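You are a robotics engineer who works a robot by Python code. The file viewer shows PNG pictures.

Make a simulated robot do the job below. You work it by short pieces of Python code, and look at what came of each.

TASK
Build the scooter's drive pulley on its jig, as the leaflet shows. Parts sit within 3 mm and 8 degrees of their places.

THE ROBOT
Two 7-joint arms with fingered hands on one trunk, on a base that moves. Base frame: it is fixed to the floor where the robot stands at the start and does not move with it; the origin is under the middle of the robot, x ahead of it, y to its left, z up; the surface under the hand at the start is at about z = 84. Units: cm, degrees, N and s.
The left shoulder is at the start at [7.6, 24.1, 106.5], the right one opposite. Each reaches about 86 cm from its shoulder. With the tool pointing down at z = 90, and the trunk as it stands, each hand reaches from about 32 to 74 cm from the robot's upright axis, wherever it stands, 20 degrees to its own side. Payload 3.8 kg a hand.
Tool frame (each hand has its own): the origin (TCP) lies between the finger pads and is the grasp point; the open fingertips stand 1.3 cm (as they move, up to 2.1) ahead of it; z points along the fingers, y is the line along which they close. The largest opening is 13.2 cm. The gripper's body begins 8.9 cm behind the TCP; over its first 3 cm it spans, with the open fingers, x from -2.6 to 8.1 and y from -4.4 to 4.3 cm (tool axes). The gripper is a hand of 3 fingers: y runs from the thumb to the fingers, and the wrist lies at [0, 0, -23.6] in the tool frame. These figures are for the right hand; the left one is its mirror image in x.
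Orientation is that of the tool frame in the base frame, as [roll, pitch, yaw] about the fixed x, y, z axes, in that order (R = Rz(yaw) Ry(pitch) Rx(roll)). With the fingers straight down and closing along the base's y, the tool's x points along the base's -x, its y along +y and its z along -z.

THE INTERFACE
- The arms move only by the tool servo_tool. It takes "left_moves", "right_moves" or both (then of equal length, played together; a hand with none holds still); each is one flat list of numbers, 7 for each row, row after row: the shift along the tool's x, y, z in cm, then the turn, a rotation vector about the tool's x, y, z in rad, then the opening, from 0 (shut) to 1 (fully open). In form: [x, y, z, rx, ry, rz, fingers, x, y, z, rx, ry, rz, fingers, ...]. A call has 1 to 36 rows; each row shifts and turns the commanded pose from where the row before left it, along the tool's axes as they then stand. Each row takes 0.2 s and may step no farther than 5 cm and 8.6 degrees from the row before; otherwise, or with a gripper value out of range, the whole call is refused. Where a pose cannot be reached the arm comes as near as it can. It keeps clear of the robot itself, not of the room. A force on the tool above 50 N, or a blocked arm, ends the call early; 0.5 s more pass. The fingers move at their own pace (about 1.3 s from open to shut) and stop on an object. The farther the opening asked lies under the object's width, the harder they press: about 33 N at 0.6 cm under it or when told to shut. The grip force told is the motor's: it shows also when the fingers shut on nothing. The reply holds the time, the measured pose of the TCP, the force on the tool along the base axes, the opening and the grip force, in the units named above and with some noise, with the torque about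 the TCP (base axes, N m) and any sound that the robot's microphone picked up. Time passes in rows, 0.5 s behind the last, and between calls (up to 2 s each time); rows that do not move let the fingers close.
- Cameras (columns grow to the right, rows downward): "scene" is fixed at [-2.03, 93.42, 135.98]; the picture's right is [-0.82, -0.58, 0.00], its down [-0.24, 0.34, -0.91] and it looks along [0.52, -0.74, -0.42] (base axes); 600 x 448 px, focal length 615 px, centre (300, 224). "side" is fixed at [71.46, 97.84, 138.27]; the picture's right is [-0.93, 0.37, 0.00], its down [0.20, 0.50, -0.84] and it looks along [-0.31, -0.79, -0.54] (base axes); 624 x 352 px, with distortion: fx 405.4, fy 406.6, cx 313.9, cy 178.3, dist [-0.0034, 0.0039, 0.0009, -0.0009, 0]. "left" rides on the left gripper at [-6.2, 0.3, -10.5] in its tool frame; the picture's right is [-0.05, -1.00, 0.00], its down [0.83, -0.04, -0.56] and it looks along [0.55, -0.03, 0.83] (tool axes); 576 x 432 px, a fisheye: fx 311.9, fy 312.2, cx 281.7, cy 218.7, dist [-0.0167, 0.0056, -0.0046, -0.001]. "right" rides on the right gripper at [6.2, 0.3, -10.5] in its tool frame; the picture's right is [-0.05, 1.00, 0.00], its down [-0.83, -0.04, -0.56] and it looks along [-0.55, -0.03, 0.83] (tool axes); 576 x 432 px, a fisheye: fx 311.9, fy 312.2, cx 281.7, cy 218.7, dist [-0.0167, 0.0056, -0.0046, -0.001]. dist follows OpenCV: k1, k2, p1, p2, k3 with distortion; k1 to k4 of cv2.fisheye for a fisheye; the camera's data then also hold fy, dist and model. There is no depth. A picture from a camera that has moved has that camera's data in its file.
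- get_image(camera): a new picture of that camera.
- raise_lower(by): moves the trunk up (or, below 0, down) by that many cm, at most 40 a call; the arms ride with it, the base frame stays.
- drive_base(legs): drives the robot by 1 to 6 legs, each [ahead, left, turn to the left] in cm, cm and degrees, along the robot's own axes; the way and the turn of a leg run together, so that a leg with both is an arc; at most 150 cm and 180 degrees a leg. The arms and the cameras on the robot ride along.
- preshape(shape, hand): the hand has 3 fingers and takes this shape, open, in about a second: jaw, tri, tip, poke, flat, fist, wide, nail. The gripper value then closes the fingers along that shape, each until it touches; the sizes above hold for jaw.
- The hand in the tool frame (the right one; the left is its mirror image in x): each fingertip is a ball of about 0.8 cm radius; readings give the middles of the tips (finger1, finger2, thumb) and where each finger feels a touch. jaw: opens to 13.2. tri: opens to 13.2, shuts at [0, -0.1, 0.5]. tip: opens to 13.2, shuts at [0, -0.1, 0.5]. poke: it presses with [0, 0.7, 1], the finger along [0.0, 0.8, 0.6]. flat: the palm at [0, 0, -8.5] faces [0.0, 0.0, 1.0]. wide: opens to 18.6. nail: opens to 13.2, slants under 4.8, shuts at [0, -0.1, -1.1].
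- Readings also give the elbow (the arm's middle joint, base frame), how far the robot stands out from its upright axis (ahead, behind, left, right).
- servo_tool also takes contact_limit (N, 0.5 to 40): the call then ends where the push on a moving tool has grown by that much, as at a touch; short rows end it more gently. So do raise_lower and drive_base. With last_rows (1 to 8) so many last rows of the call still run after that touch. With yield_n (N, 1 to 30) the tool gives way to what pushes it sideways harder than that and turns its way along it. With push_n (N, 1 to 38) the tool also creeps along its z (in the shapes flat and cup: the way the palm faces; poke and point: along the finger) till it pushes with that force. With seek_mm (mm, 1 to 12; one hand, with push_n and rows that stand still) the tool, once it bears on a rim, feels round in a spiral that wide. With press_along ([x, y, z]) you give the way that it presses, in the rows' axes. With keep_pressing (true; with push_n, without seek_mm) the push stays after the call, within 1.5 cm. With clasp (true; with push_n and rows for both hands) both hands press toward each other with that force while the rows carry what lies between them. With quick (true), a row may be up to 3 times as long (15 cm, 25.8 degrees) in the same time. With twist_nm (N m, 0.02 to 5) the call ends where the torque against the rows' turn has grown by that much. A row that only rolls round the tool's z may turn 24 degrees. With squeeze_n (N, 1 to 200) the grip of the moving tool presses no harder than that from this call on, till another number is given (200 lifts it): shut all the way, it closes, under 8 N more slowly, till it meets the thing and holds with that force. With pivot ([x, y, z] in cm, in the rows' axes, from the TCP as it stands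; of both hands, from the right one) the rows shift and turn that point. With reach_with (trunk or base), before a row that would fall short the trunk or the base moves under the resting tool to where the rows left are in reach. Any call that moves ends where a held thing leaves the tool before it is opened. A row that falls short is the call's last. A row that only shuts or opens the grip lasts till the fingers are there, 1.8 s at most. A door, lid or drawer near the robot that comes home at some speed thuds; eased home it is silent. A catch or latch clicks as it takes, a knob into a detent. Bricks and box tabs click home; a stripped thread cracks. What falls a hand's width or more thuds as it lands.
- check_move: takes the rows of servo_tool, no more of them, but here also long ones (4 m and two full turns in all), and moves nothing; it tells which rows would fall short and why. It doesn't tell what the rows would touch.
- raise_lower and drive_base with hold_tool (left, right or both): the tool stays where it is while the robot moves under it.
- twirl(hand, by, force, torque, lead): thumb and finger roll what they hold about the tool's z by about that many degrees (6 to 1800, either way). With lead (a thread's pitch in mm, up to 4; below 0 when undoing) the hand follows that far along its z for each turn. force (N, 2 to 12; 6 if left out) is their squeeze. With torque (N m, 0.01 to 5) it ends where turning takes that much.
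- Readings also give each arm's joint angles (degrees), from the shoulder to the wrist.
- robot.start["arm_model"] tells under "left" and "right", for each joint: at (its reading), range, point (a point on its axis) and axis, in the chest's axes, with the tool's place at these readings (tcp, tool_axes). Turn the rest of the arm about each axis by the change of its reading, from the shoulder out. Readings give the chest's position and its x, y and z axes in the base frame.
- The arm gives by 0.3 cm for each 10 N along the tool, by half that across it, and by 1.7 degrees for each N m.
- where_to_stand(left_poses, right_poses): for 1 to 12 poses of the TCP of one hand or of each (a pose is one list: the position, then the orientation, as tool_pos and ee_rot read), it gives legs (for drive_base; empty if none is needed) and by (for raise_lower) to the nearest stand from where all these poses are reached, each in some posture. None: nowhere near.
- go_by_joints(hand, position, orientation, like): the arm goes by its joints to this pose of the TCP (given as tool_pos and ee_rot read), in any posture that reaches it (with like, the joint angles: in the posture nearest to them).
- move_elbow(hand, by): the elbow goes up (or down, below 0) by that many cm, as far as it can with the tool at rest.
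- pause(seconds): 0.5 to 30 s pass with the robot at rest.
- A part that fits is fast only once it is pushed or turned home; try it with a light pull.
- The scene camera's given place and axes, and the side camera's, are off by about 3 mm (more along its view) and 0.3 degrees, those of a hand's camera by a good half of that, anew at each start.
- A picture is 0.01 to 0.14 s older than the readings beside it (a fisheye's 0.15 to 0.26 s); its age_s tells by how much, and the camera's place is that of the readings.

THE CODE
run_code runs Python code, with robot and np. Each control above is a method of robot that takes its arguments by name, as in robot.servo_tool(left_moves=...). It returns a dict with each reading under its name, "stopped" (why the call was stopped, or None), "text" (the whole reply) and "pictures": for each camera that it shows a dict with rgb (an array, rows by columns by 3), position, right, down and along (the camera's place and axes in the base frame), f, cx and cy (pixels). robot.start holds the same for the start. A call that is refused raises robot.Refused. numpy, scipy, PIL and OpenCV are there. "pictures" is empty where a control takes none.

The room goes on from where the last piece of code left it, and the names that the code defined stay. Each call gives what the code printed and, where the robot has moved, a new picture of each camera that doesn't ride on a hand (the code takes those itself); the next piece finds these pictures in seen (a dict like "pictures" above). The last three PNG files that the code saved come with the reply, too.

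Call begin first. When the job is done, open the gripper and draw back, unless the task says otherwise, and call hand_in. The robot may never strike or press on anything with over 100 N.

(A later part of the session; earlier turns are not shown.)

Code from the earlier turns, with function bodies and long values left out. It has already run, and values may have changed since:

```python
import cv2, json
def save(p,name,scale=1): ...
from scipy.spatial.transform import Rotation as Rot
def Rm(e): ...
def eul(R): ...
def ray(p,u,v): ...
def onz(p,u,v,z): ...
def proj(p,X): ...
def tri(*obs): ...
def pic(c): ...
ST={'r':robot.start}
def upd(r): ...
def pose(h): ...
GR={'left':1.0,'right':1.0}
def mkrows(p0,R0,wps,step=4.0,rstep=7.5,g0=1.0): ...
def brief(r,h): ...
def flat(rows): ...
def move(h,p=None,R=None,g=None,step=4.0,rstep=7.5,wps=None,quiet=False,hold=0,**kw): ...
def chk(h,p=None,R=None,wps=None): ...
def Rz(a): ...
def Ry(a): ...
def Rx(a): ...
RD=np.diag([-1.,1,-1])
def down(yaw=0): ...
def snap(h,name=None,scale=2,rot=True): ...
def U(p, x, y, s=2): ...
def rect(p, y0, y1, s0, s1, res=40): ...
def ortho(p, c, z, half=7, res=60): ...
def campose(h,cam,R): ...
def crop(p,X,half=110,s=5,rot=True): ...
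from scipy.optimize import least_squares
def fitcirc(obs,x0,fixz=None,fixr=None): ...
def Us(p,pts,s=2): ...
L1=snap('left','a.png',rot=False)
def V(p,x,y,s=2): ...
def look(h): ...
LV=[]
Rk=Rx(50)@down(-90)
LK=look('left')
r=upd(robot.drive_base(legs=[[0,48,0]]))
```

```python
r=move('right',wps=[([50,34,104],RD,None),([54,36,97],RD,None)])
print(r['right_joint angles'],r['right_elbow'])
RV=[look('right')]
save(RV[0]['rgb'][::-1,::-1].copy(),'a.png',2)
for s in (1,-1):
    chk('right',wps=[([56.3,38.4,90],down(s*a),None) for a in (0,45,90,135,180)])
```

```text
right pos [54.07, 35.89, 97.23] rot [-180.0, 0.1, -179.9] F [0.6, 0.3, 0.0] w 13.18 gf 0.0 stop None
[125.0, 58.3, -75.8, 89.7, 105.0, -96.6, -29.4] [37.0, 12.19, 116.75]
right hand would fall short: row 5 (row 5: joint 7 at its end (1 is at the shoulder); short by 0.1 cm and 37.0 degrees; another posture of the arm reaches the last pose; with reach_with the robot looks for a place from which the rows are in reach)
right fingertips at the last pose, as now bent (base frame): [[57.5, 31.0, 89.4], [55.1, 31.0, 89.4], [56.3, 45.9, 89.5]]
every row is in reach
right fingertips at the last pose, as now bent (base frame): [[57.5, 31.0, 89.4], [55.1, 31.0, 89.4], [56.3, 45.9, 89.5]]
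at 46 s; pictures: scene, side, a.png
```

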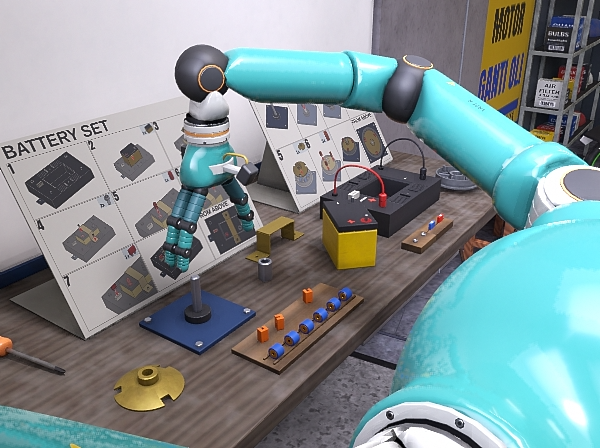

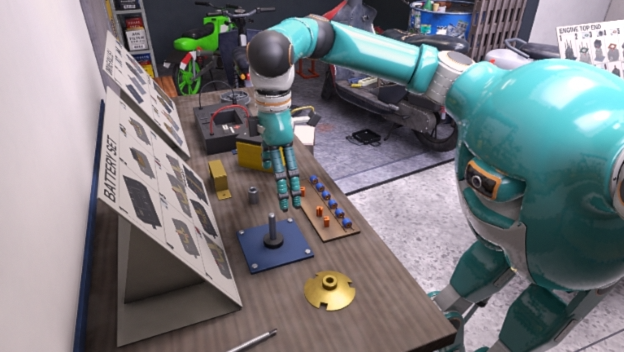

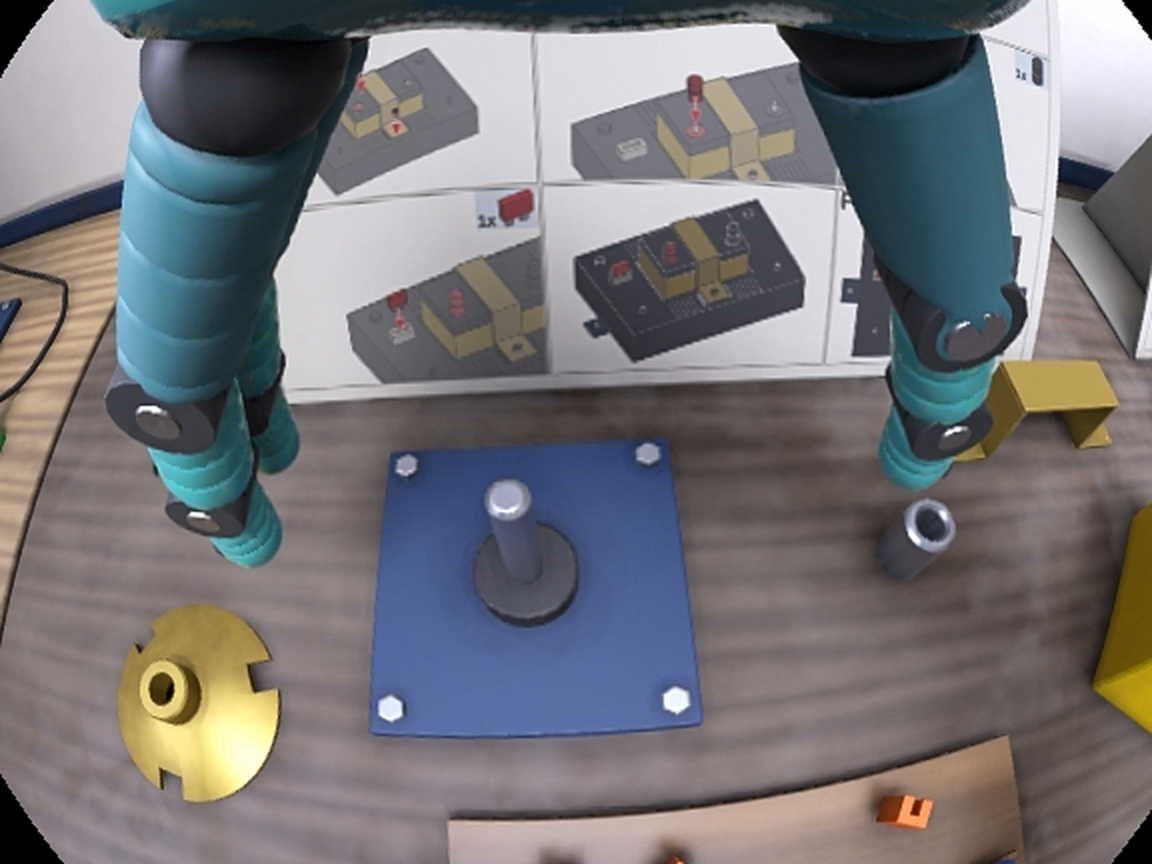

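```python
for yaw,t in [(0,[56.3,38.4,94]),(45,[56.3,38.4,94]),(90,[56.3,38.4,94]),(130,[56.3,38.4,94]),(60,[55,36,100]),(-45,[56.3,38.4,94]),(-90,[56.3,38.4,94]),(-135,[56.3,38.4,94]),(-179,[56.3,38.4,94]),(-120,[55,40,100]),(0,[56.3,38.4,100])]:
    r=move('right',t,down(yaw))
    RV.append(look('right'))
F0=np.array([[61.6,43.7,85],[61.6,33.15,85],[51.1,43.65,85],[51.15,33.15,85],[56.36,38.4,91.6],[56.28,22.37,87.4]])
tiles=[]
for p in RV:
    row=[crop(p,X,16,3,False) for X in F0]
    tiles.append(np.vstack(row))
save(np.hstack(tiles),'a.png')
```

```text
right pos [56.21, 38.4, 93.93] rot [-179.7, -0.4, 179.9] F [0.3, 0.4, 0.1] w 13.18 gf 0.0 stop None
right pos [56.31, 38.37, 93.99] rot [-179.9, 0.0, -135.1] F [0.1, 0.3, -0.6] w 13.18 gf 0.1 stop None
right pos [56.4, 38.48, 93.92] rot [-179.9, 0.0, -89.5] F [0.5, -0.9, -0.5] w 13.18 gf 0.1 stop None
right pos [56.32, 38.33, 94.12] rot [180.0, 0.1, -50.1] F [0.2, 0.0, -0.9] w 13.18 gf 0.1 stop None
right pos [54.83, 36.09, 99.91] rot [-180.0, 0.0, -120.3] F [-0.2, -0.2, -0.1] w 13.18 gf 0.0 stop None
right pos [56.48, 38.34, 93.9] rot [-180.0, -0.1, 135.2] F [0.0, -0.8, 0.5] w 13.18 gf 0.1 stop None
right pos [56.21, 38.26, 94.23] rot [-180.0, 0.0, 90.2] F [0.4, -0.3, 0.0] w 13.18 gf 0.0 stop None
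right pos [56.26, 38.48, 93.99] rot [180.0, -0.3, 44.8] F [-0.9, -0.7, -0.5] w 13.18 gf 0.1 stop None
right pos [56.29, 38.48, 94.04] rot [179.9, 0.2, 0.7] F [0.1, -0.4, -0.3] w 13.18 gf 0.0 stop None
right pos [55.02, 40.01, 100.0] rot [179.9, 0.0, 60.2] F [0.6, 0.8, 0.6] w 13.18 gf 0.1 stop None
right pos [56.27, 38.32, 99.97] rot [179.6, -0.2, -179.7] F [0.2, -0.3, 1.1] w 13.18 gf 0.1 stop None
Traceback (most recent call last):
  File "code19", line 8, in <module>
    row=[crop(p,X,16,3,False) for X in F0]
         ~~~~^^^^^^^^^^^^^^^^
  File "code10", line 9, in crop
    a=cv2.resize(a,None,fx=s,fy=s,interpolation=cv2.INTER_CUBIC)
cv2.error: OpenCV(4.12.0) /io/opencv/modules/imgproc/src/resize.cpp:4208: error: (-215:Assertion failed) !ssize.empty() in function 'resize'
at 74 s; pictures: scene, side
```

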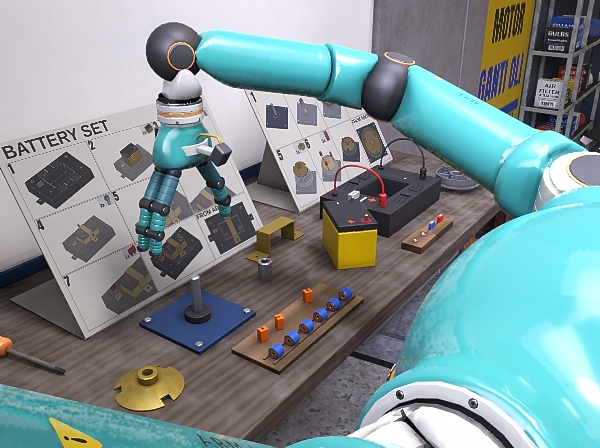

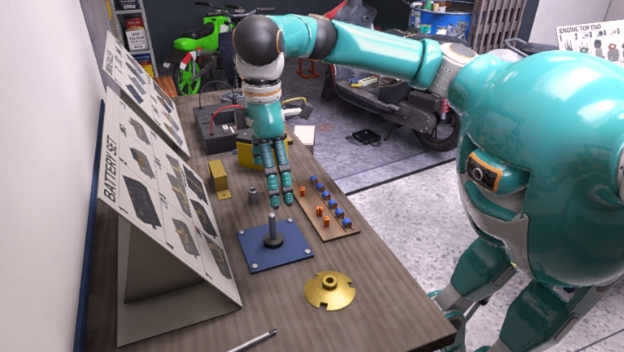

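```python
def orthos(p,c,half=1.2,res=40): return ortho(p,c,c[2],half,res)
tiles=[np.vstack([orthos(p,X) for X in F0]) for p in RV]
save(np.hstack(tiles),'a.png')
for i in range(6):
    r=upd(robot.pause(seconds=0.5)); print(r['right_tool_pos'],r['right_ee_rot'],r['right_contact_force'],r['chest position'],pic('right')['position'])
```

```text
[56.28, 38.35, 99.98] [179.6, -0.2, -179.9] [-0.6, -0.7, 0.6] [3.76, 48.6, 108.52] [ 50.13  38.57 110.42]
[56.28, 38.34, 99.98] [179.6, -0.2, -179.9] [-0.3, -0.7, -0.2] [3.76, 48.6, 108.52] [ 50.13  38.57 110.43]
[56.28, 38.34, 99.98] [179.6, -0.2, -179.9] [0.2, 0.1, -0.8] [3.76, 48.6, 108.52] [ 50.13  38.56 110.42]
[56.28, 38.34, 99.98] [179.6, -0.2, -179.9] [0.4, -0.4, 0.1] [3.76, 48.6, 108.52] [ 50.13  38.56 110.42]
[56.28, 38.34, 99.98] [179.6, -0.2, -179.9] [0.1, 0.7, -0.7] [3.76, 48.6, 108.52] [ 50.13  38.56 110.43]
[56.28, 38.34, 99.98] [179.6, -0.2, -179.9] [0.1, 0.2, 0.1] [3.76, 48.6, 108.52] [ 50.13  38.56 110.43]
at 77 s; pictures: scene, side, a.png
```

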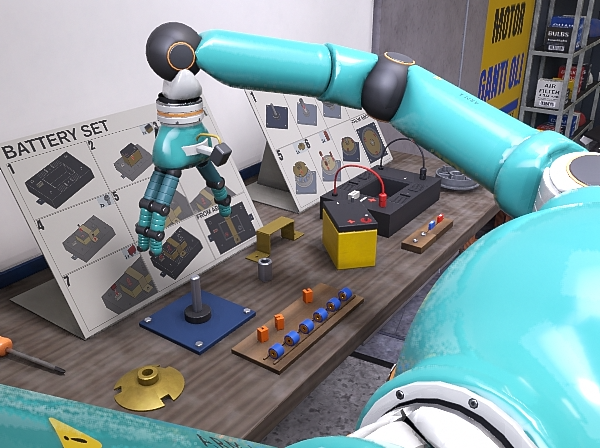

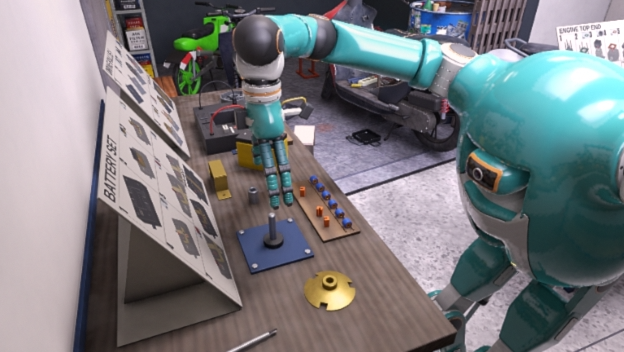

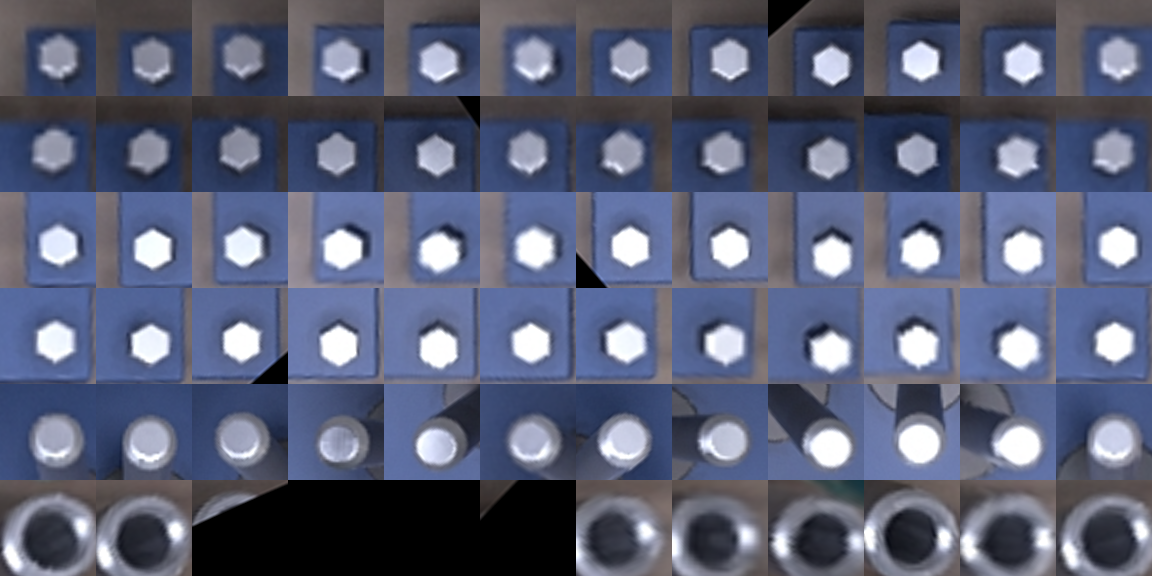

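```python
from scipy import ndimage as ndi
def blob(p,X,half=1.2,res=40):
    a=ortho(p,X,X[2],half,res).astype(float); ch=a[...,0]
    c=ch[40:64,45:65]; hi=np.median(c)
    bg=np.median(ch[np.hypot(*np.meshgrid(np.arange(96)-55,np.arange(96)-55))>26][:])
    m=ch>(hi*0.6+bg*0.4)
    m=ndi.binary_opening(m,iterations=4)
    lab,n=ndi.label(m); k=lab[54,54]
    if k==0: return None
    m=lab==k; yy,xx=np.nonzero(m)
    return np.array([X[0]+half-yy.mean()/res,X[1]+half-xx.mean()/res,X[2]]),m.sum()/res**2
OBS=[]
for i,p in enumerate(RV):
    s=''
    for j in range(4):
        b=blob(p,F0[j])
        if b is not None and 0.5<b[1]<0.85:
            OBS.append((i,j,*proj(p,b[0])[0])); s+=' %s %.2f'%((b[0]-F0[j])[:2].round(2),b[1])
        else: s+=' -- '
    print(i,s)
# post top centres picked by eye in tiles
pt=[(57,439),(150,441),(238,439),(342,443),(436,447),(532,441),(622,440),(729,440),(830,447),(919,443),(1020,446),(1113,438)]
for i,(x,y) in enumerate(pt):
    X=F0[4]+[1.2-(y-384)/40,1.2-(x-96*i)/40,0]; OBS.append((i,4,*proj(RV[i],X)[0]))
def corr(p,x):
    q=dict(p); C=np.stack([p['right'],p['down'],p['along']],1)
    q['position']=p['position']+C@x[:3]; C2=C@Rot.from_rotvec(x[3:6]).as_matrix()
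    q['right'],q['down'],q['along']=C2.T; return q
def res(x):
    F=x[6:].reshape(-1,3); out=[]
    Q=[corr(p,x[:6]) for p in RV]
    for i,j,u,v in OBS: out+=list(proj(Q[i],F[j])[0]-[u,v])
    return np.r_[out,x[:3]/0.2,x[3:6]/0.0035]
s=least_squares(res,np.r_[np.zeros(6),F0[:5].ravel()])
print(s.x[:3].round(3),np.degrees(s.x[3:6]).round(2));print(s.x[6:].reshape(-1,3).round(2)); print('rms',np.sqrt(np.mean(s.fun[:-6]**2)))
rr=s.fun[:-6].reshape(-1,2)
for i in range(len(RV)): print(i,[tuple(rr[k].round(1).tolist()) for k,o in enumerate(OBS) if o[0]==i])
CX=s.x[:6].copy()
```

```text
0  [-0.24 -0.25] 0.66 [-0.14 -0.12] 0.74 [-0.14 -0.25] 0.66 [-0.13 -0.17] 0.65
1  [-0.32 -0.19] 0.72 [-0.18 -0.1 ] 0.68 [-0.22 -0.21] 0.62 [-0.2  -0.15] 0.64
2  [-0.2  -0.06] 0.71 [-0.12  0.01] 0.72 [-0.17 -0.07] 0.63 [-0.14 -0.03] 0.63
3  [-0.31 -0.13] 0.67 [-0.25 -0.01] 0.68 [-0.22 -0.15] 0.64 [-0.24 -0.06] 0.63
4  [-0.35 -0.15] 0.64 [-0.29 -0.09] 0.66 [-0.3  -0.17] 0.64 [-0.31 -0.16] 0.65
5  [-0.3  -0.13] 0.67 [-0.22  0.01] 0.70 [-0.21 -0.16] 0.64 [-0.17 -0.07] 0.63
6  [-0.3  -0.13] 0.68 [-0.23  0.04] 0.74 [-0.16 -0.15] 0.64 [-0.16 -0.04] 0.66
7  [-0.29 -0.24] 0.65 [-0.24 -0.07] 0.69 [-0.19 -0.25] 0.61 [-0.2  -0.12] 0.66
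8  [-0.43 -0.38] 0.68 [-0.36 -0.29] 0.70 [-0.42 -0.4 ] 0.71 [-0.4  -0.37] 0.68
9  [-0.33 -0.21] 0.62 [-0.26 -0.11] 0.69 [-0.27 -0.2 ] 0.64 [-0.25 -0.15] 0.67
10  [-0.38 -0.37] 0.64 [-0.32 -0.22] 0.69 [-0.3  -0.37] 0.68 [-0.29 -0.27] 0.68
11  [-0.27 -0.35] 0.67 [-0.19 -0.23] 0.69 [-0.15 -0.34] 0.63 [-0.15 -0.25] 0.64
[-0.114 -0.087 -0.066] [0.11 0.25 0.  ]
[[61.33 43.56 84.76]
 [61.43 33.   84.75]
 [50.79 43.47 84.8 ]
 [50.87 32.93 84.76]
 [56.1  38.25 91.46]]
rms 0.9573014458864
0 [(0.2, -0.2), (-0.1, -0.2), (0.2, -0.3), (0.0, -0.5), (1.4, -0.2)]
1 [(-0.1, 0.7), (0.4, 0.2), (0.1, 1.0), (0.6, 0.6), (1.1, 0.6)]
2 [(-0.1, -1.3), (0.2, -1.3), (-0.4, -1.1), (0.0, -1.0), (-0.9, -2.6)]
3 [(0.4, -0.1), (0.2, -0.3), (0.5, 0.1), (0.1, -0.1), (0.8, 1.3)]
4 [(0.5, 0.1), (-0.1, 0.6), (0.0, 0.1), (-0.9, 0.3), (-0.2, -0.8)]
5 [(-0.4, 0.2), (-0.7, -0.3), (0.1, 0.2), (0.1, -0.5), (0.4, 0.3)]
6 [(-0.9, 1.5), (-1.0, 1.8), (-1.2, 1.3), (-1.1, 1.6), (-2.7, 3.5)]
7 [(-0.2, 0.8), (0.1, 1.0), (-0.4, 0.8), (0.1, 1.3), (-0.3, -0.0)]
8 [(-0.3, -1.8), (-0.5, -2.2), (-0.3, -2.2), (-0.4, -2.1), (-0.4, -2.9)]
9 [(0.5, 0.8), (-0.0, 0.9), (0.5, 0.8), (0.0, 0.4), (0.5, 1.0)]
10 [(-0.6, -1.0), (-0.0, -0.6), (-0.7, -0.6), (-0.4, -0.1), (0.2, -1.1)]
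11 [(1.6, 0.5), (1.3, 0.6), (1.6, 0.1), (1.2, -0.1), (1.5, -0.2)]
at 77 s; pictures: none, as the robot has not moved
```

```python
JF=s.x[6:].reshape(-1,3).copy(); C0=JF[:4].mean(0)[:2]; print(C0)
def look(h='right',wait=0.5):
    upd(robot.pause(seconds=wait)); p=pic(h)
    if h=='right': p=corr(p,CX)
    p['tcp'],p['R']=pose(h); return p
RVc=[corr(p,CX) for p in RV]
def grid(a,c,half,res,step=1.0):
    a=a.copy(); n=a.shape[0]
    for k in np.arange(-np.floor(half/step)*step,half,step):
        q=int(round((half-k)*res))
        for k2 in np.arange(-np.floor(half/step)*step,half,step):
            q2=int(round((half-k2)*res)); cv2.drawMarker(a,(q2,q),(255,0,0) if abs(k)+abs(k2)>1e-6 else (0,255,0),cv2.MARKER_CROSS,7,1)
    return a
r=move('right',[53,25,97],RD)
r=upd(robot.preshape(shape='tri',hand='right')); GR['right']=1
r=move('right',[53,22.5,92],RD,g=0.4,hold=3)
print(r['right_fingertips'])
B1=look(); save(B1['rgb'][::-1,::-1].copy(),'a.png',2)
c=[56.1,22.2,87.3]
save(np.hstack([grid(ortho(p,c,c[2],2,70),c,2,70,0.5) for p in [B1,RVc[1],RVc[8],RVc[9]]]),'b.png')
```

```text
[56.10497976 38.24048055]
right pos [52.94, 24.93, 97.19] rot [180.0, 0.2, -179.9] F [0.1, 0.6, 0.5] w 13.18 gf 0.1 stop None
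right pos [53.1, 22.39, 91.84] rot [180.0, 0.1, -179.9] F [0.2, 0.2, -0.5] w 6.32 gf 0.0 stop None
[[1.23, 3.67, 0.56], [-1.21, 3.62, 0.58], [0.03, -4.39, 0.35]]
at 81 s; pictures: scene, side, a.png, b.png
```

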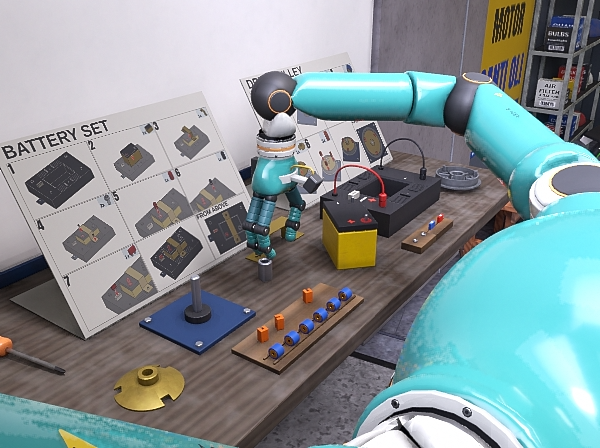

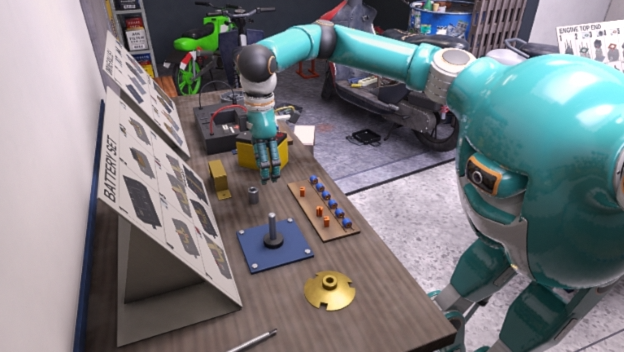

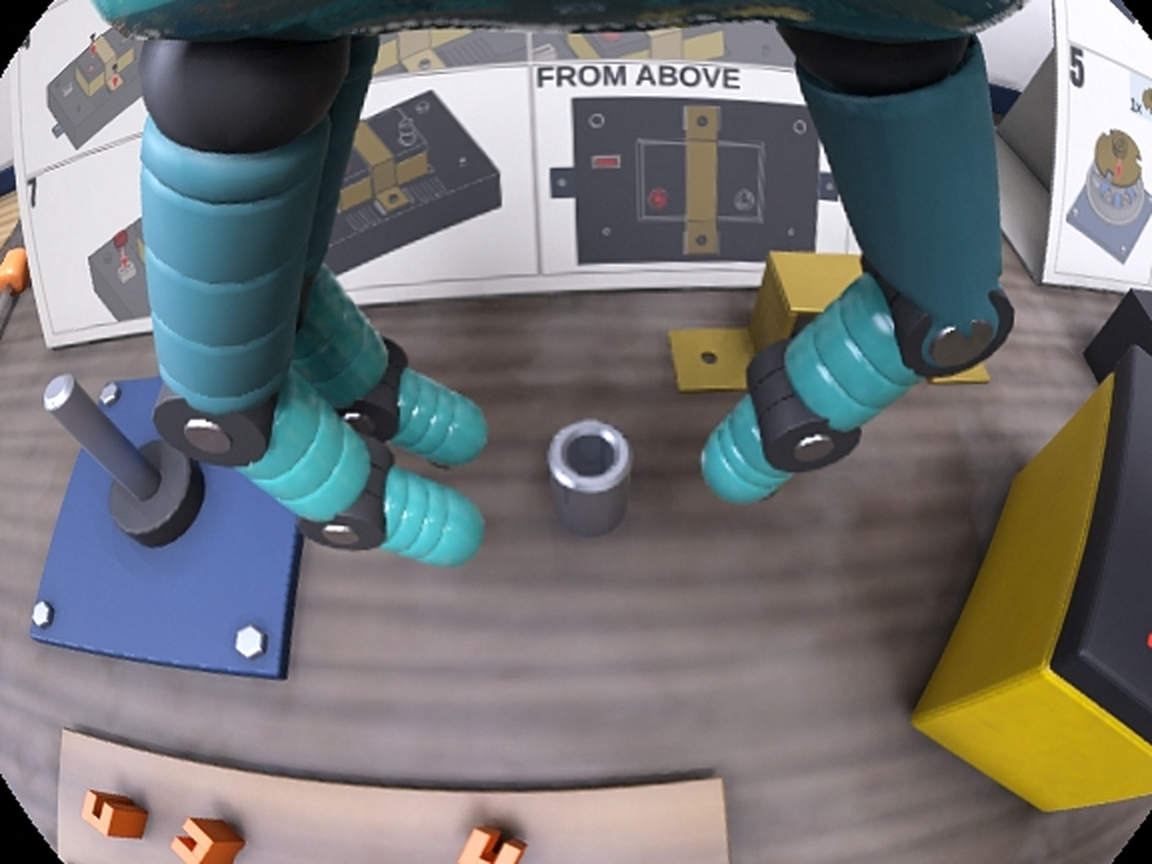

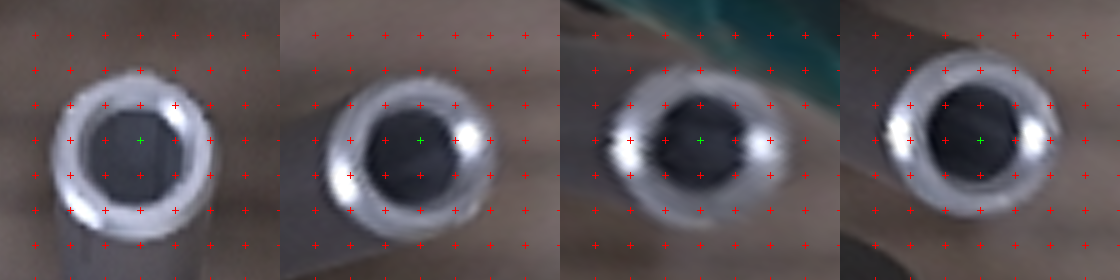

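```python
def goto(p,R=None,h='right',tol=0.06,n=3,**kw):
    r=move(h,p,R,quiet=True,**kw)
    for i in range(n):
        if r['stopped']: break
        p0,R0=pose(h)
        e=np.linalg.norm(p0-p); a=0 if R is None else np.degrees(np.linalg.norm(Rot.from_matrix(R0.T@R).as_rotvec()))
        if e<tol and a<0.35: break
        r=move(h,p,R,quiet=True,**kw)
    brief(r,h); return r
def show(p,name='a.png',s=2): save(p['rgb'][::-1,::-1].copy(),name,s)
r=move('right',[56.0,22.1,91],RD,g=0.25,hold=3); print(r['right_fingertips'])
r=goto([56.0,22.25,89.5],RD)
r=move('right',[56.0,22.25,86.5],RD,step=1,contact_limit=5)
B2=look(); show(B2); print(B2['tcp'])
```

```text
right pos [55.84, 22.13, 91.01] rot [-179.7, -0.3, 179.7] F [-1.2, 0.1, 0.0] w 2.84 gf 0.1 stop None
[[1.2, 1.95, 0.43], [-1.15, 1.93, 0.38], [0.04, -1.78, 0.17]]
right pos [55.95, 22.06, 89.64] rot [179.5, -0.1, 179.7] F [0.0, -0.3, 0.2] w 3.16 gf 0.0 stop None
right pos [55.95, 22.36, 86.33] rot [-179.7, -0.2, 180.0] F [-0.6, 0.7, -0.5] w 3.16 gf 0.0 stop None
[55.95 22.35 86.36]
at 86 s; pictures: scene, side, a.png
```

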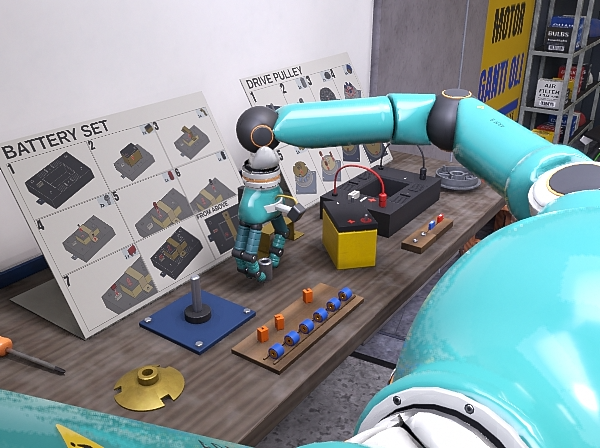

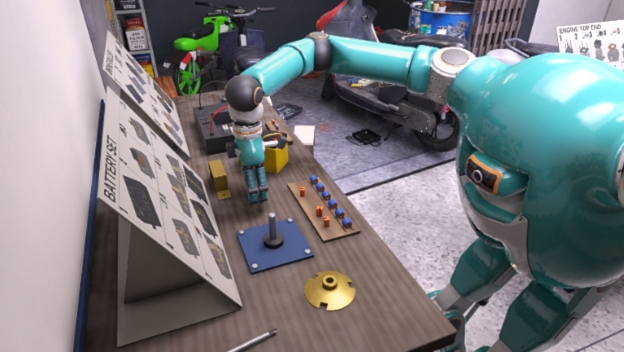

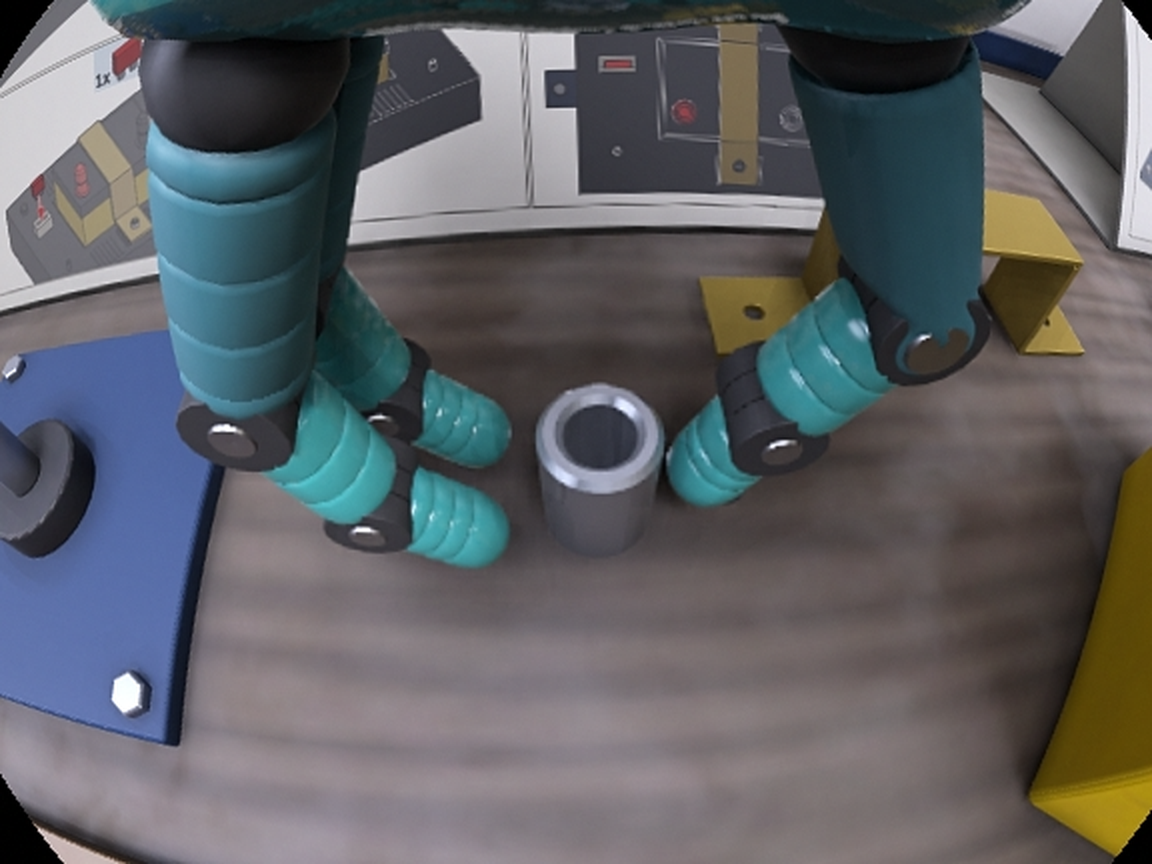

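```python
def totool(p,X): return p['R'].T@(np.array(X)-p['tcp'])
X=onz(*U(B2,600,437),86.95); print(X,totool(B2,X))
def rel(d,h='right',g=None,n=1,rv=(0,0,0),hold=0,quiet=False,**kw):
    p0,R0=pose(h); g=GR[h] if g is None else g
    rows=[list(R0.T@np.array(d,float)/n)+list(R0.T@np.radians(np.array(rv,float))/n)+[g]]*n+[[0,0,0,0,0,0,g]]*hold
    r=upd(robot.servo_tool(**{h+'_moves':flat(rows)},**kw)); GR[h]=g
    if not quiet: brief(r,h)
    return r
r=rel([0,-0.2,0])
r=rel([0,0,0],g=0,hold=2,squeeze_n=10); print(r['right_fingertips']); print(r['text'][-700:])
r=rel([0,0,3],n=3)
B3=look(); show(B3)
```

```text
[55.91321077 22.17697235 86.95      ] [ 0.03884849 -0.17611381 -0.58895393]
right pos [55.98, 22.17, 86.43] rot [-179.7, -0.2, 180.0] F [0.1, 0.2, 0.4] w 3.16 gf 0.1 stop None
right pos [55.98, 22.19, 86.42] rot [-179.7, -0.2, 180.0] F [-1.2, -0.1, -0.4] w 1.49 gf 10.1 stop None
[[1.2, 1.51, 0.59], [-1.15, 1.41, 0.48], [-0.02, -1.64, 0.41]]
right_mean force: [-0.15, -0.04, 0.11]
right_moment: [0.03, -0.03, 0.04]
right_width: 1.49
right_finger_force: 10.1
right_shape: tri
right_fingertips: [[1.2, 1.51, 0.59], [-1.15, 1.41, 0.48], [-0.02, -1.64, 0.41]]
right_touch: [[0.77, 1.02, 0.53], [-0.7, 1.08, 0.49], [0.09, -1.07, 0.42]]
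right_joint angles: [103.7, 70.9, -72.4, 91.3, 94.6, -88.0, -45.8]
right_elbow: [32.63, 3.16, 111.08]
right joints allow a turn about the tool's z of: [220.0, -120.0]
trunk travel left (down, up): [-37.8, 10.4]
robot x, y, heading: [-0.39, 48.06, 0.1]
stands out: [61.2, 28.0, 55.4, 52.1]
chest position: [3.76, 48.5, 108.19]
chest axes: [[0.8982, 0.0027, -0.4397], [-0.003, 1.0, 0.0], [0.4397, 0.0013, 0.8982]]
right pos [56.13, 22.14, 89.37] rot [-179.7, -0.2, 180.0] F [0.3, 0.5, 0.0] w 1.49 gf 10.2 stop None
at 90 s; pictures: scene, side, a.png
```

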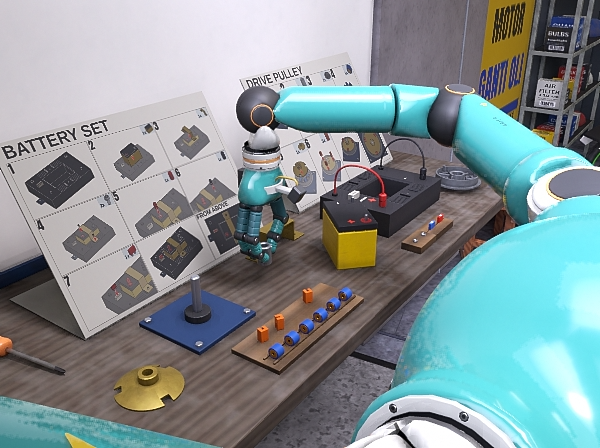

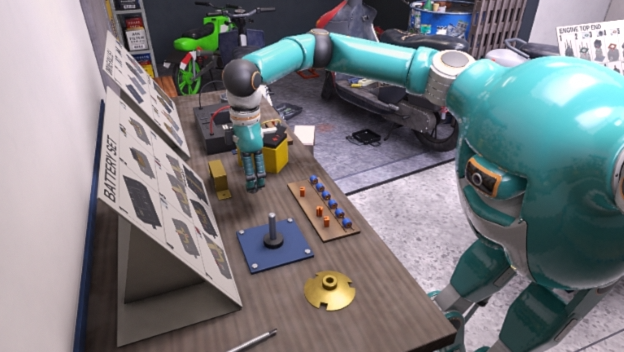

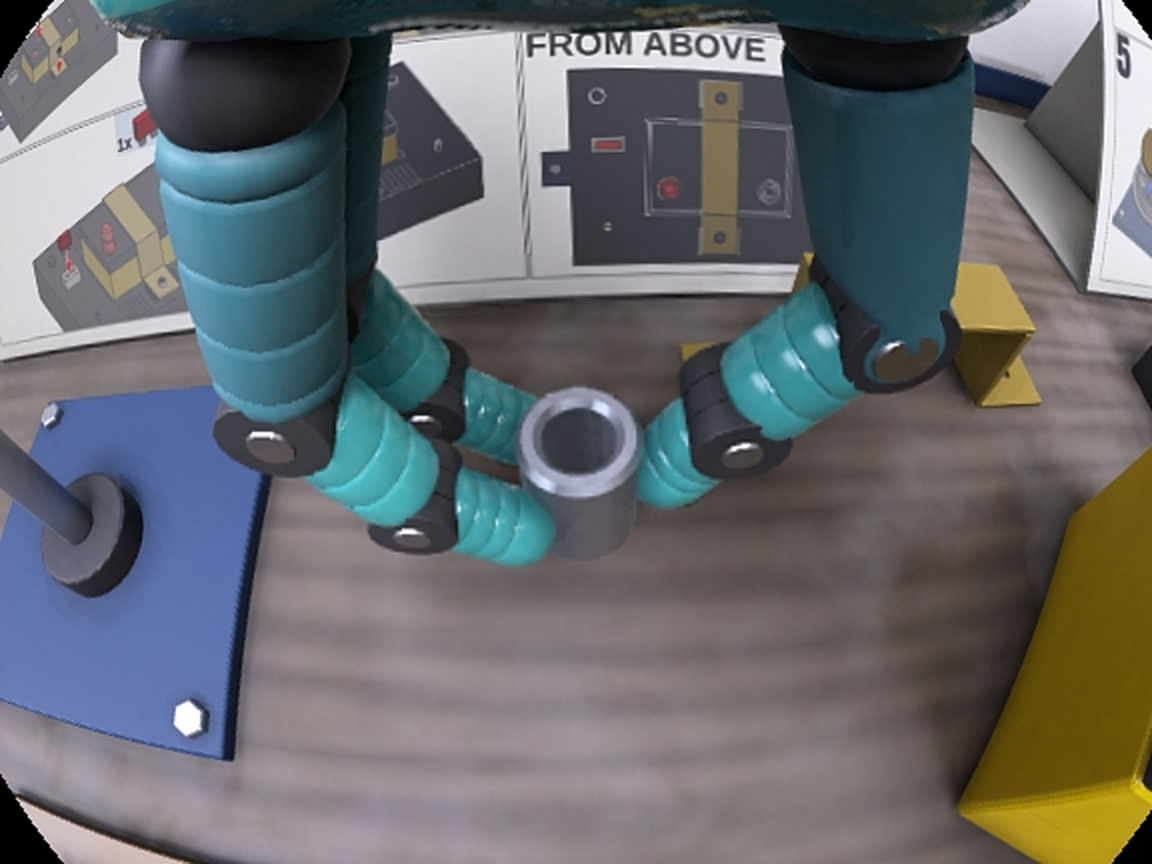

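```python
def ontool(p,u,v,zt):
    o,d=ray(p,u,v); o=p['R'].T@(o-p['tcp']); d=p['R'].T@d
    return o+d*(zt-o[2])/d[2]
SP=ontool(*U(B3,580,441),-0.53); print(SP)
def boltoff(p,verbose=True):
    ds=[]
    for j in range(4):
        X=JF[j]; a=ortho(p,X,X[2],0.9,40).astype(float); ch=a[...,0]
        yy,xx=np.mgrid[:72,:72]; rr=np.hypot(yy-36,xx-36)
        hi=np.median(ch[rr<9]); bg=np.percentile(ch[(rr>24)&(rr<30)],40)
        m=ndi.binary_opening(ch>hi*0.6+bg*0.4,iterations=4); lab,n=ndi.label(m); k=lab[36,36]
        if k==0 or hi<bg+40: continue
        m=lab==k; ar=m.sum()/1600
        if not 0.55<ar<0.8: continue
        ds.append([0.9-yy[m].mean()/40,0.9-xx[m].mean()/40])
    ds=np.array(ds)
    if verbose: print('bolts seen off by',ds.round(2).tolist())
    return np.r_[ds.mean(0),0] if len(ds) else np.zeros(3)
def loc(p,verbose=True):
    d=boltoff(p,verbose); q=dict(p); q['position']=p['position']-d; q['tcp']=p['tcp']-d; q['d']=d; return q
tg=np.r_[C0,0]-RD@np.r_[SP[:2],0]
r=move('right',wps=[([56.1,22.2,97],RD,None),([tg[0],tg[1],97],RD,None)])
r=move('right',[tg[0],tg[1],95.0],RD,step=0.5)
p=loc(look()); show(p)
print('boss bottom',p['tcp']+p['R']@np.r_[SP[:2],2.6],'post',C0)
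```

```text
[ 0.0915506   0.06870052 -0.53      ]
right pos [56.02, 38.21, 97.08] rot [-179.8, 0.0, -180.0] F [-0.3, -0.1, -0.9] w 1.48 gf 9.8 stop None
right pos [56.29, 38.13, 94.89] rot [-179.8, 0.0, -179.9] F [-0.3, -0.1, -1.0] w 1.48 gf 10.3 stop None
bolts seen off by [[-0.07, -0.01], [-0.05, -0.05]]
boss bottom [56.24404452 38.22484237 92.29988406] post [56.10497976 38.24048055]
at 94 s; pictures: scene, side, a.png
```

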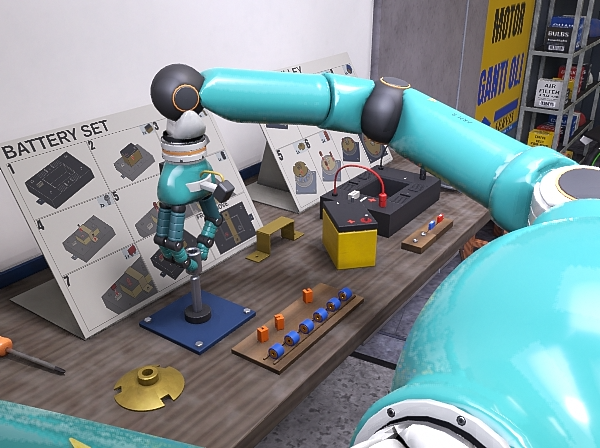

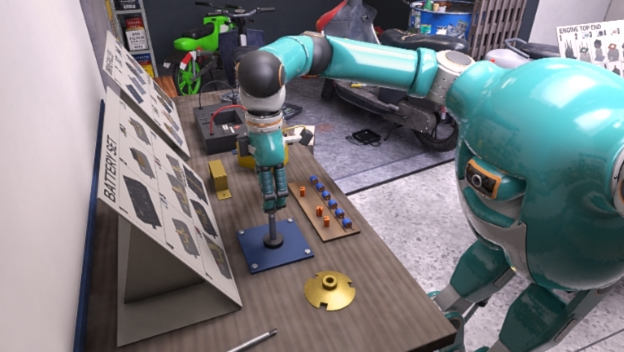

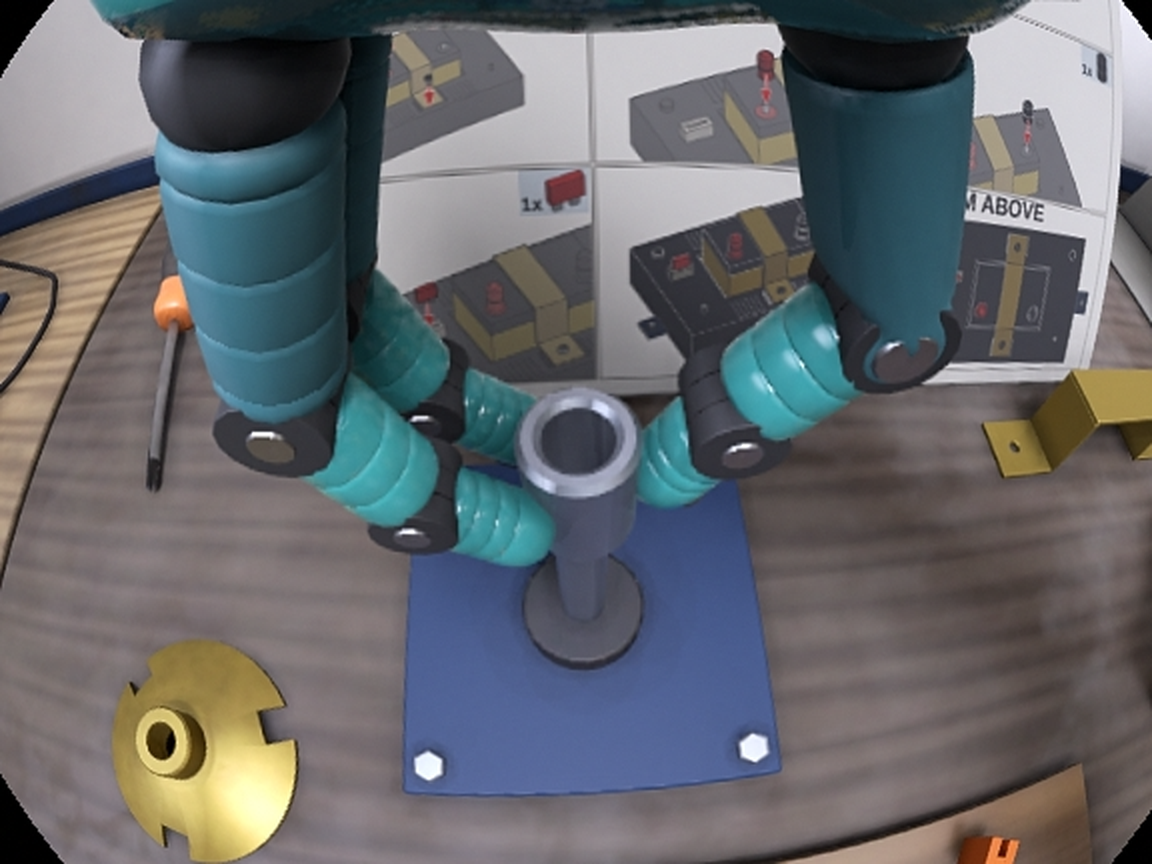

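```python
r=rel([-0.12,0.0,-0.3],n=2)
p=loc(look()); print('boss bottom',p['tcp']+p['R']@np.r_[SP[:2],2.6])
r=rel([0,0,-1.8],n=12,contact_limit=4)
p=loc(look()); show(p); print('boss bottom',p['tcp']+p['R']@np.r_[SP[:2],2.6], ST['r']['right_mean force'])
```

```text
right pos [56.15, 38.1, 94.55] rot [-179.8, 0.0, -179.9] F [0.2, 0.0, -0.9] w 1.48 gf 10.2 stop None
bolts seen off by [[0.03, -0.06], [0.05, -0.09]]
boss bottom [56.02463635 38.23923351 91.95988406]
right pos [56.16, 38.32, 92.67] rot [-179.8, 0.0, -179.9] F [-0.1, 0.2, -0.6] w 1.49 gf 10.0 stop None
bolts seen off by [[-0.02, -0.15], [-0.0, -0.14]]
boss bottom [56.06733991 38.52617751 90.06977603] [0.02, -0.15, -0.5]
at 98 s; pictures: scene, side, a.png
```

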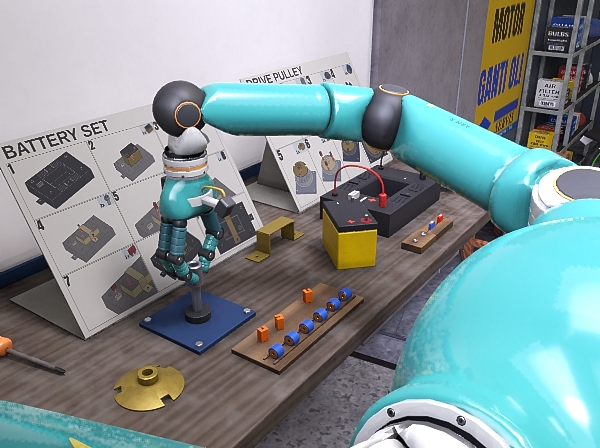

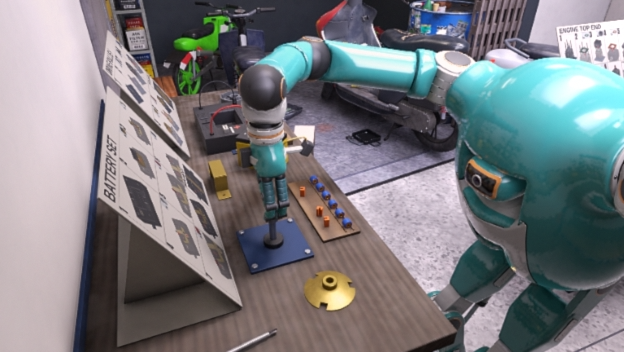

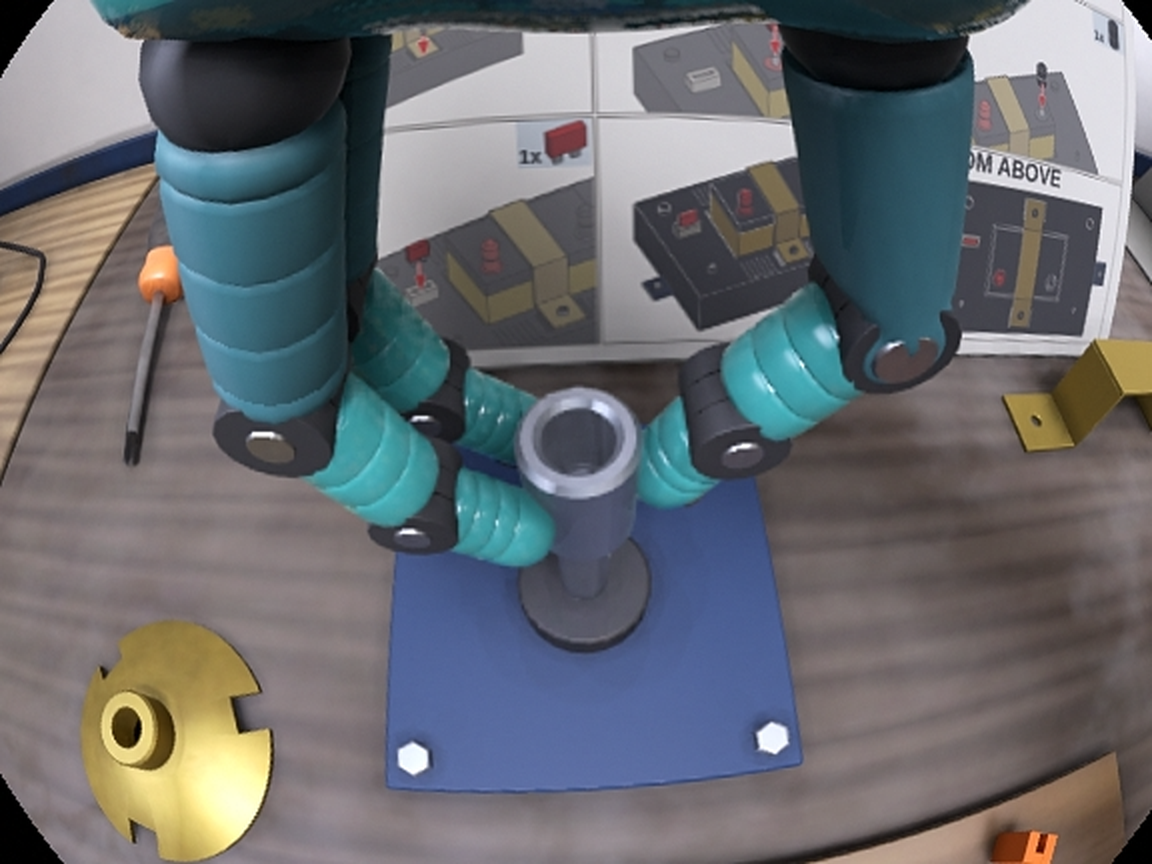

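```python
raw=pic('right'); p0,R0=pose('right')
print(R0.T@(raw['position']-p0), raw['position'],p0)
print(ontool(*U(p,585,590),p['tcp'][2]-85.6))
r=rel([0,0,-3.6],n=12,contact_limit=4)
p=loc(look()); print('boss bottom',p['tcp']+p['R']@np.r_[SP[:2],2.6], ST['r']['right_mean force'])
r=rel([0,0,-1.6],n=12,contact_limit=4)
p=loc(look()); show(p); print('boss bottom',p['tcp']+p['R']@np.r_[SP[:2],2.6], ST['r']['right_mean force'])
raw=pic('right'); p0,R0=pose('right')
print(R0.T@(raw['position']-p0), raw['position'],p0)
```

```text
[  6.13990338   0.02378478 -10.58014748] [ 50.01  38.37 103.25] [56.15 38.32 92.67]
[ 0.39847665 -0.22284902  7.07      ]
right pos [56.18, 38.02, 89.15] rot [-179.8, 0.0, -179.9] F [1.7, 0.3, -1.8] w 1.49 gf 9.5 stop None
bolts seen off by [[0.04, 0.01], [0.05, -0.03]]
boss bottom [56.04475285 38.10003225 86.58988406] [0.11, 0.62, -0.6]
right pos [56.15, 38.17, 88.37] rot [-179.9, 0.0, -179.9] F [0.1, 1.1, 1.3] w 1.49 gf 10.4 stop stopped in row 9 (right hand): the force on the tool changed by as much as was asked; the commanded pose now lies on the row's line, as far along as the tool got
bolts seen off by [[0.06, 0.01], [0.08, -0.1]]
boss bottom [55.98475333 38.27672202 85.76988406] [0.38, 0.08, 1.12]
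[  6.10951946   0.26231972 -10.51047384] [50.04 38.44 98.88] [56.15 38.17 88.37]
at 104 s; pictures: scene, side, a.png
```

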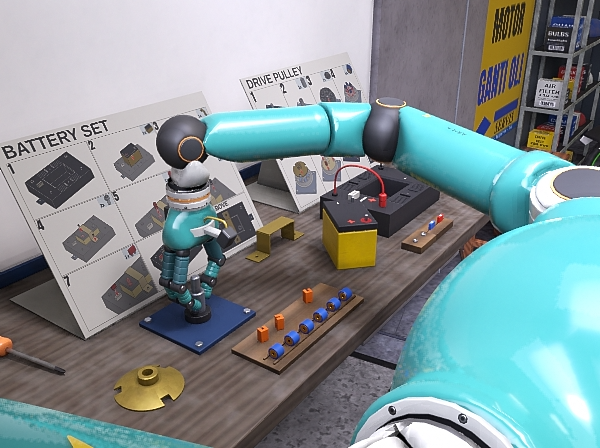

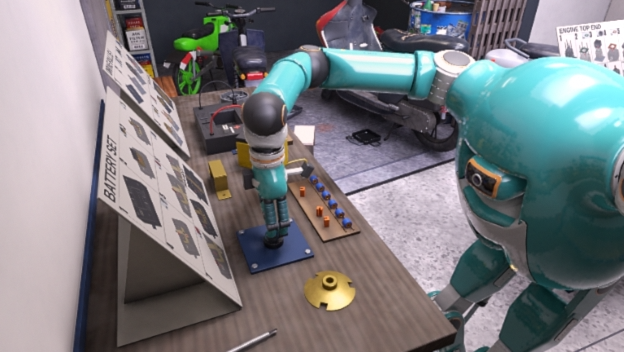

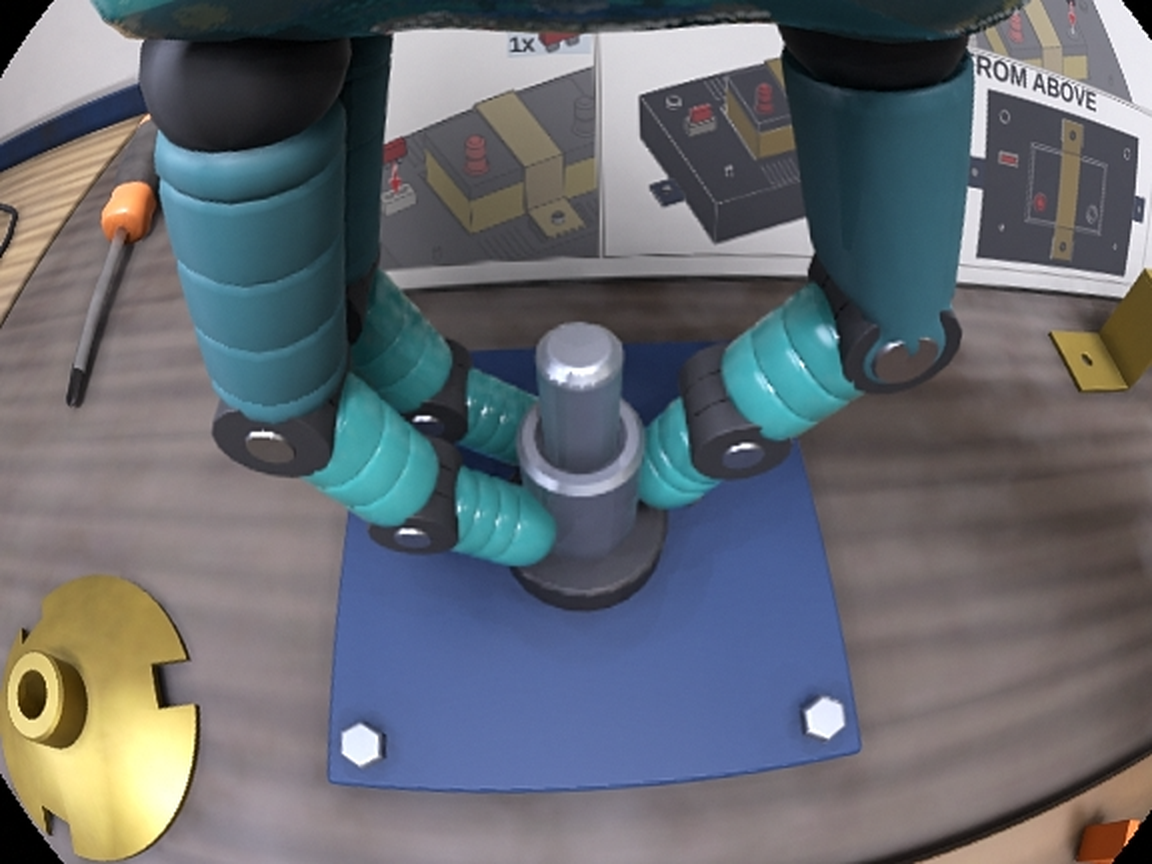

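```python
r=rel([0,0,0],g=0.28,hold=1)
r=rel([0,0,8],n=4)
offs=np.array([q['R'].T@(q['position']-q['tcp']) for q in RV]); print(offs.mean(0),offs.std(0))
Cs=Rot.from_matrix([q['R'].T@np.stack([q['right'],q['down'],q['along']],1) for q in RV]); print(Cs.mean().as_matrix().round(4), np.degrees((Cs*Cs.mean().inv()).as_rotvec().std(0)))
CAMP=np.array([6.2,0.3,-10.5]); CAMR=Cs.mean().as_matrix()
p=loc(look()); show(p)
```

```text
right pos [56.14, 38.18, 88.33] rot [-179.8, 0.0, -179.9] F [-0.2, -0.1, 0.4] w 3.61 gf 0.1 stop None
right pos [56.14, 38.0, 96.32] rot [-179.9, 0.0, -179.9] F [-0.2, -0.2, 0.2] w 3.61 gf 0.1 stop None
[  6.16698664   0.35402937 -10.48720957] [0.08590592 0.06099336 0.05057502]
[[-5.200e-02 -8.304e-01 -5.548e-01]
 [ 9.986e-01 -4.330e-02 -2.870e-02]
 [-2.000e-04 -5.555e-01  8.315e-01]] [0.07716091 0.11485624 0.06702513]
bolts seen off by [[0.08, -0.14], [0.07, -0.16]]
at 107 s; pictures: scene, side, a.png
```

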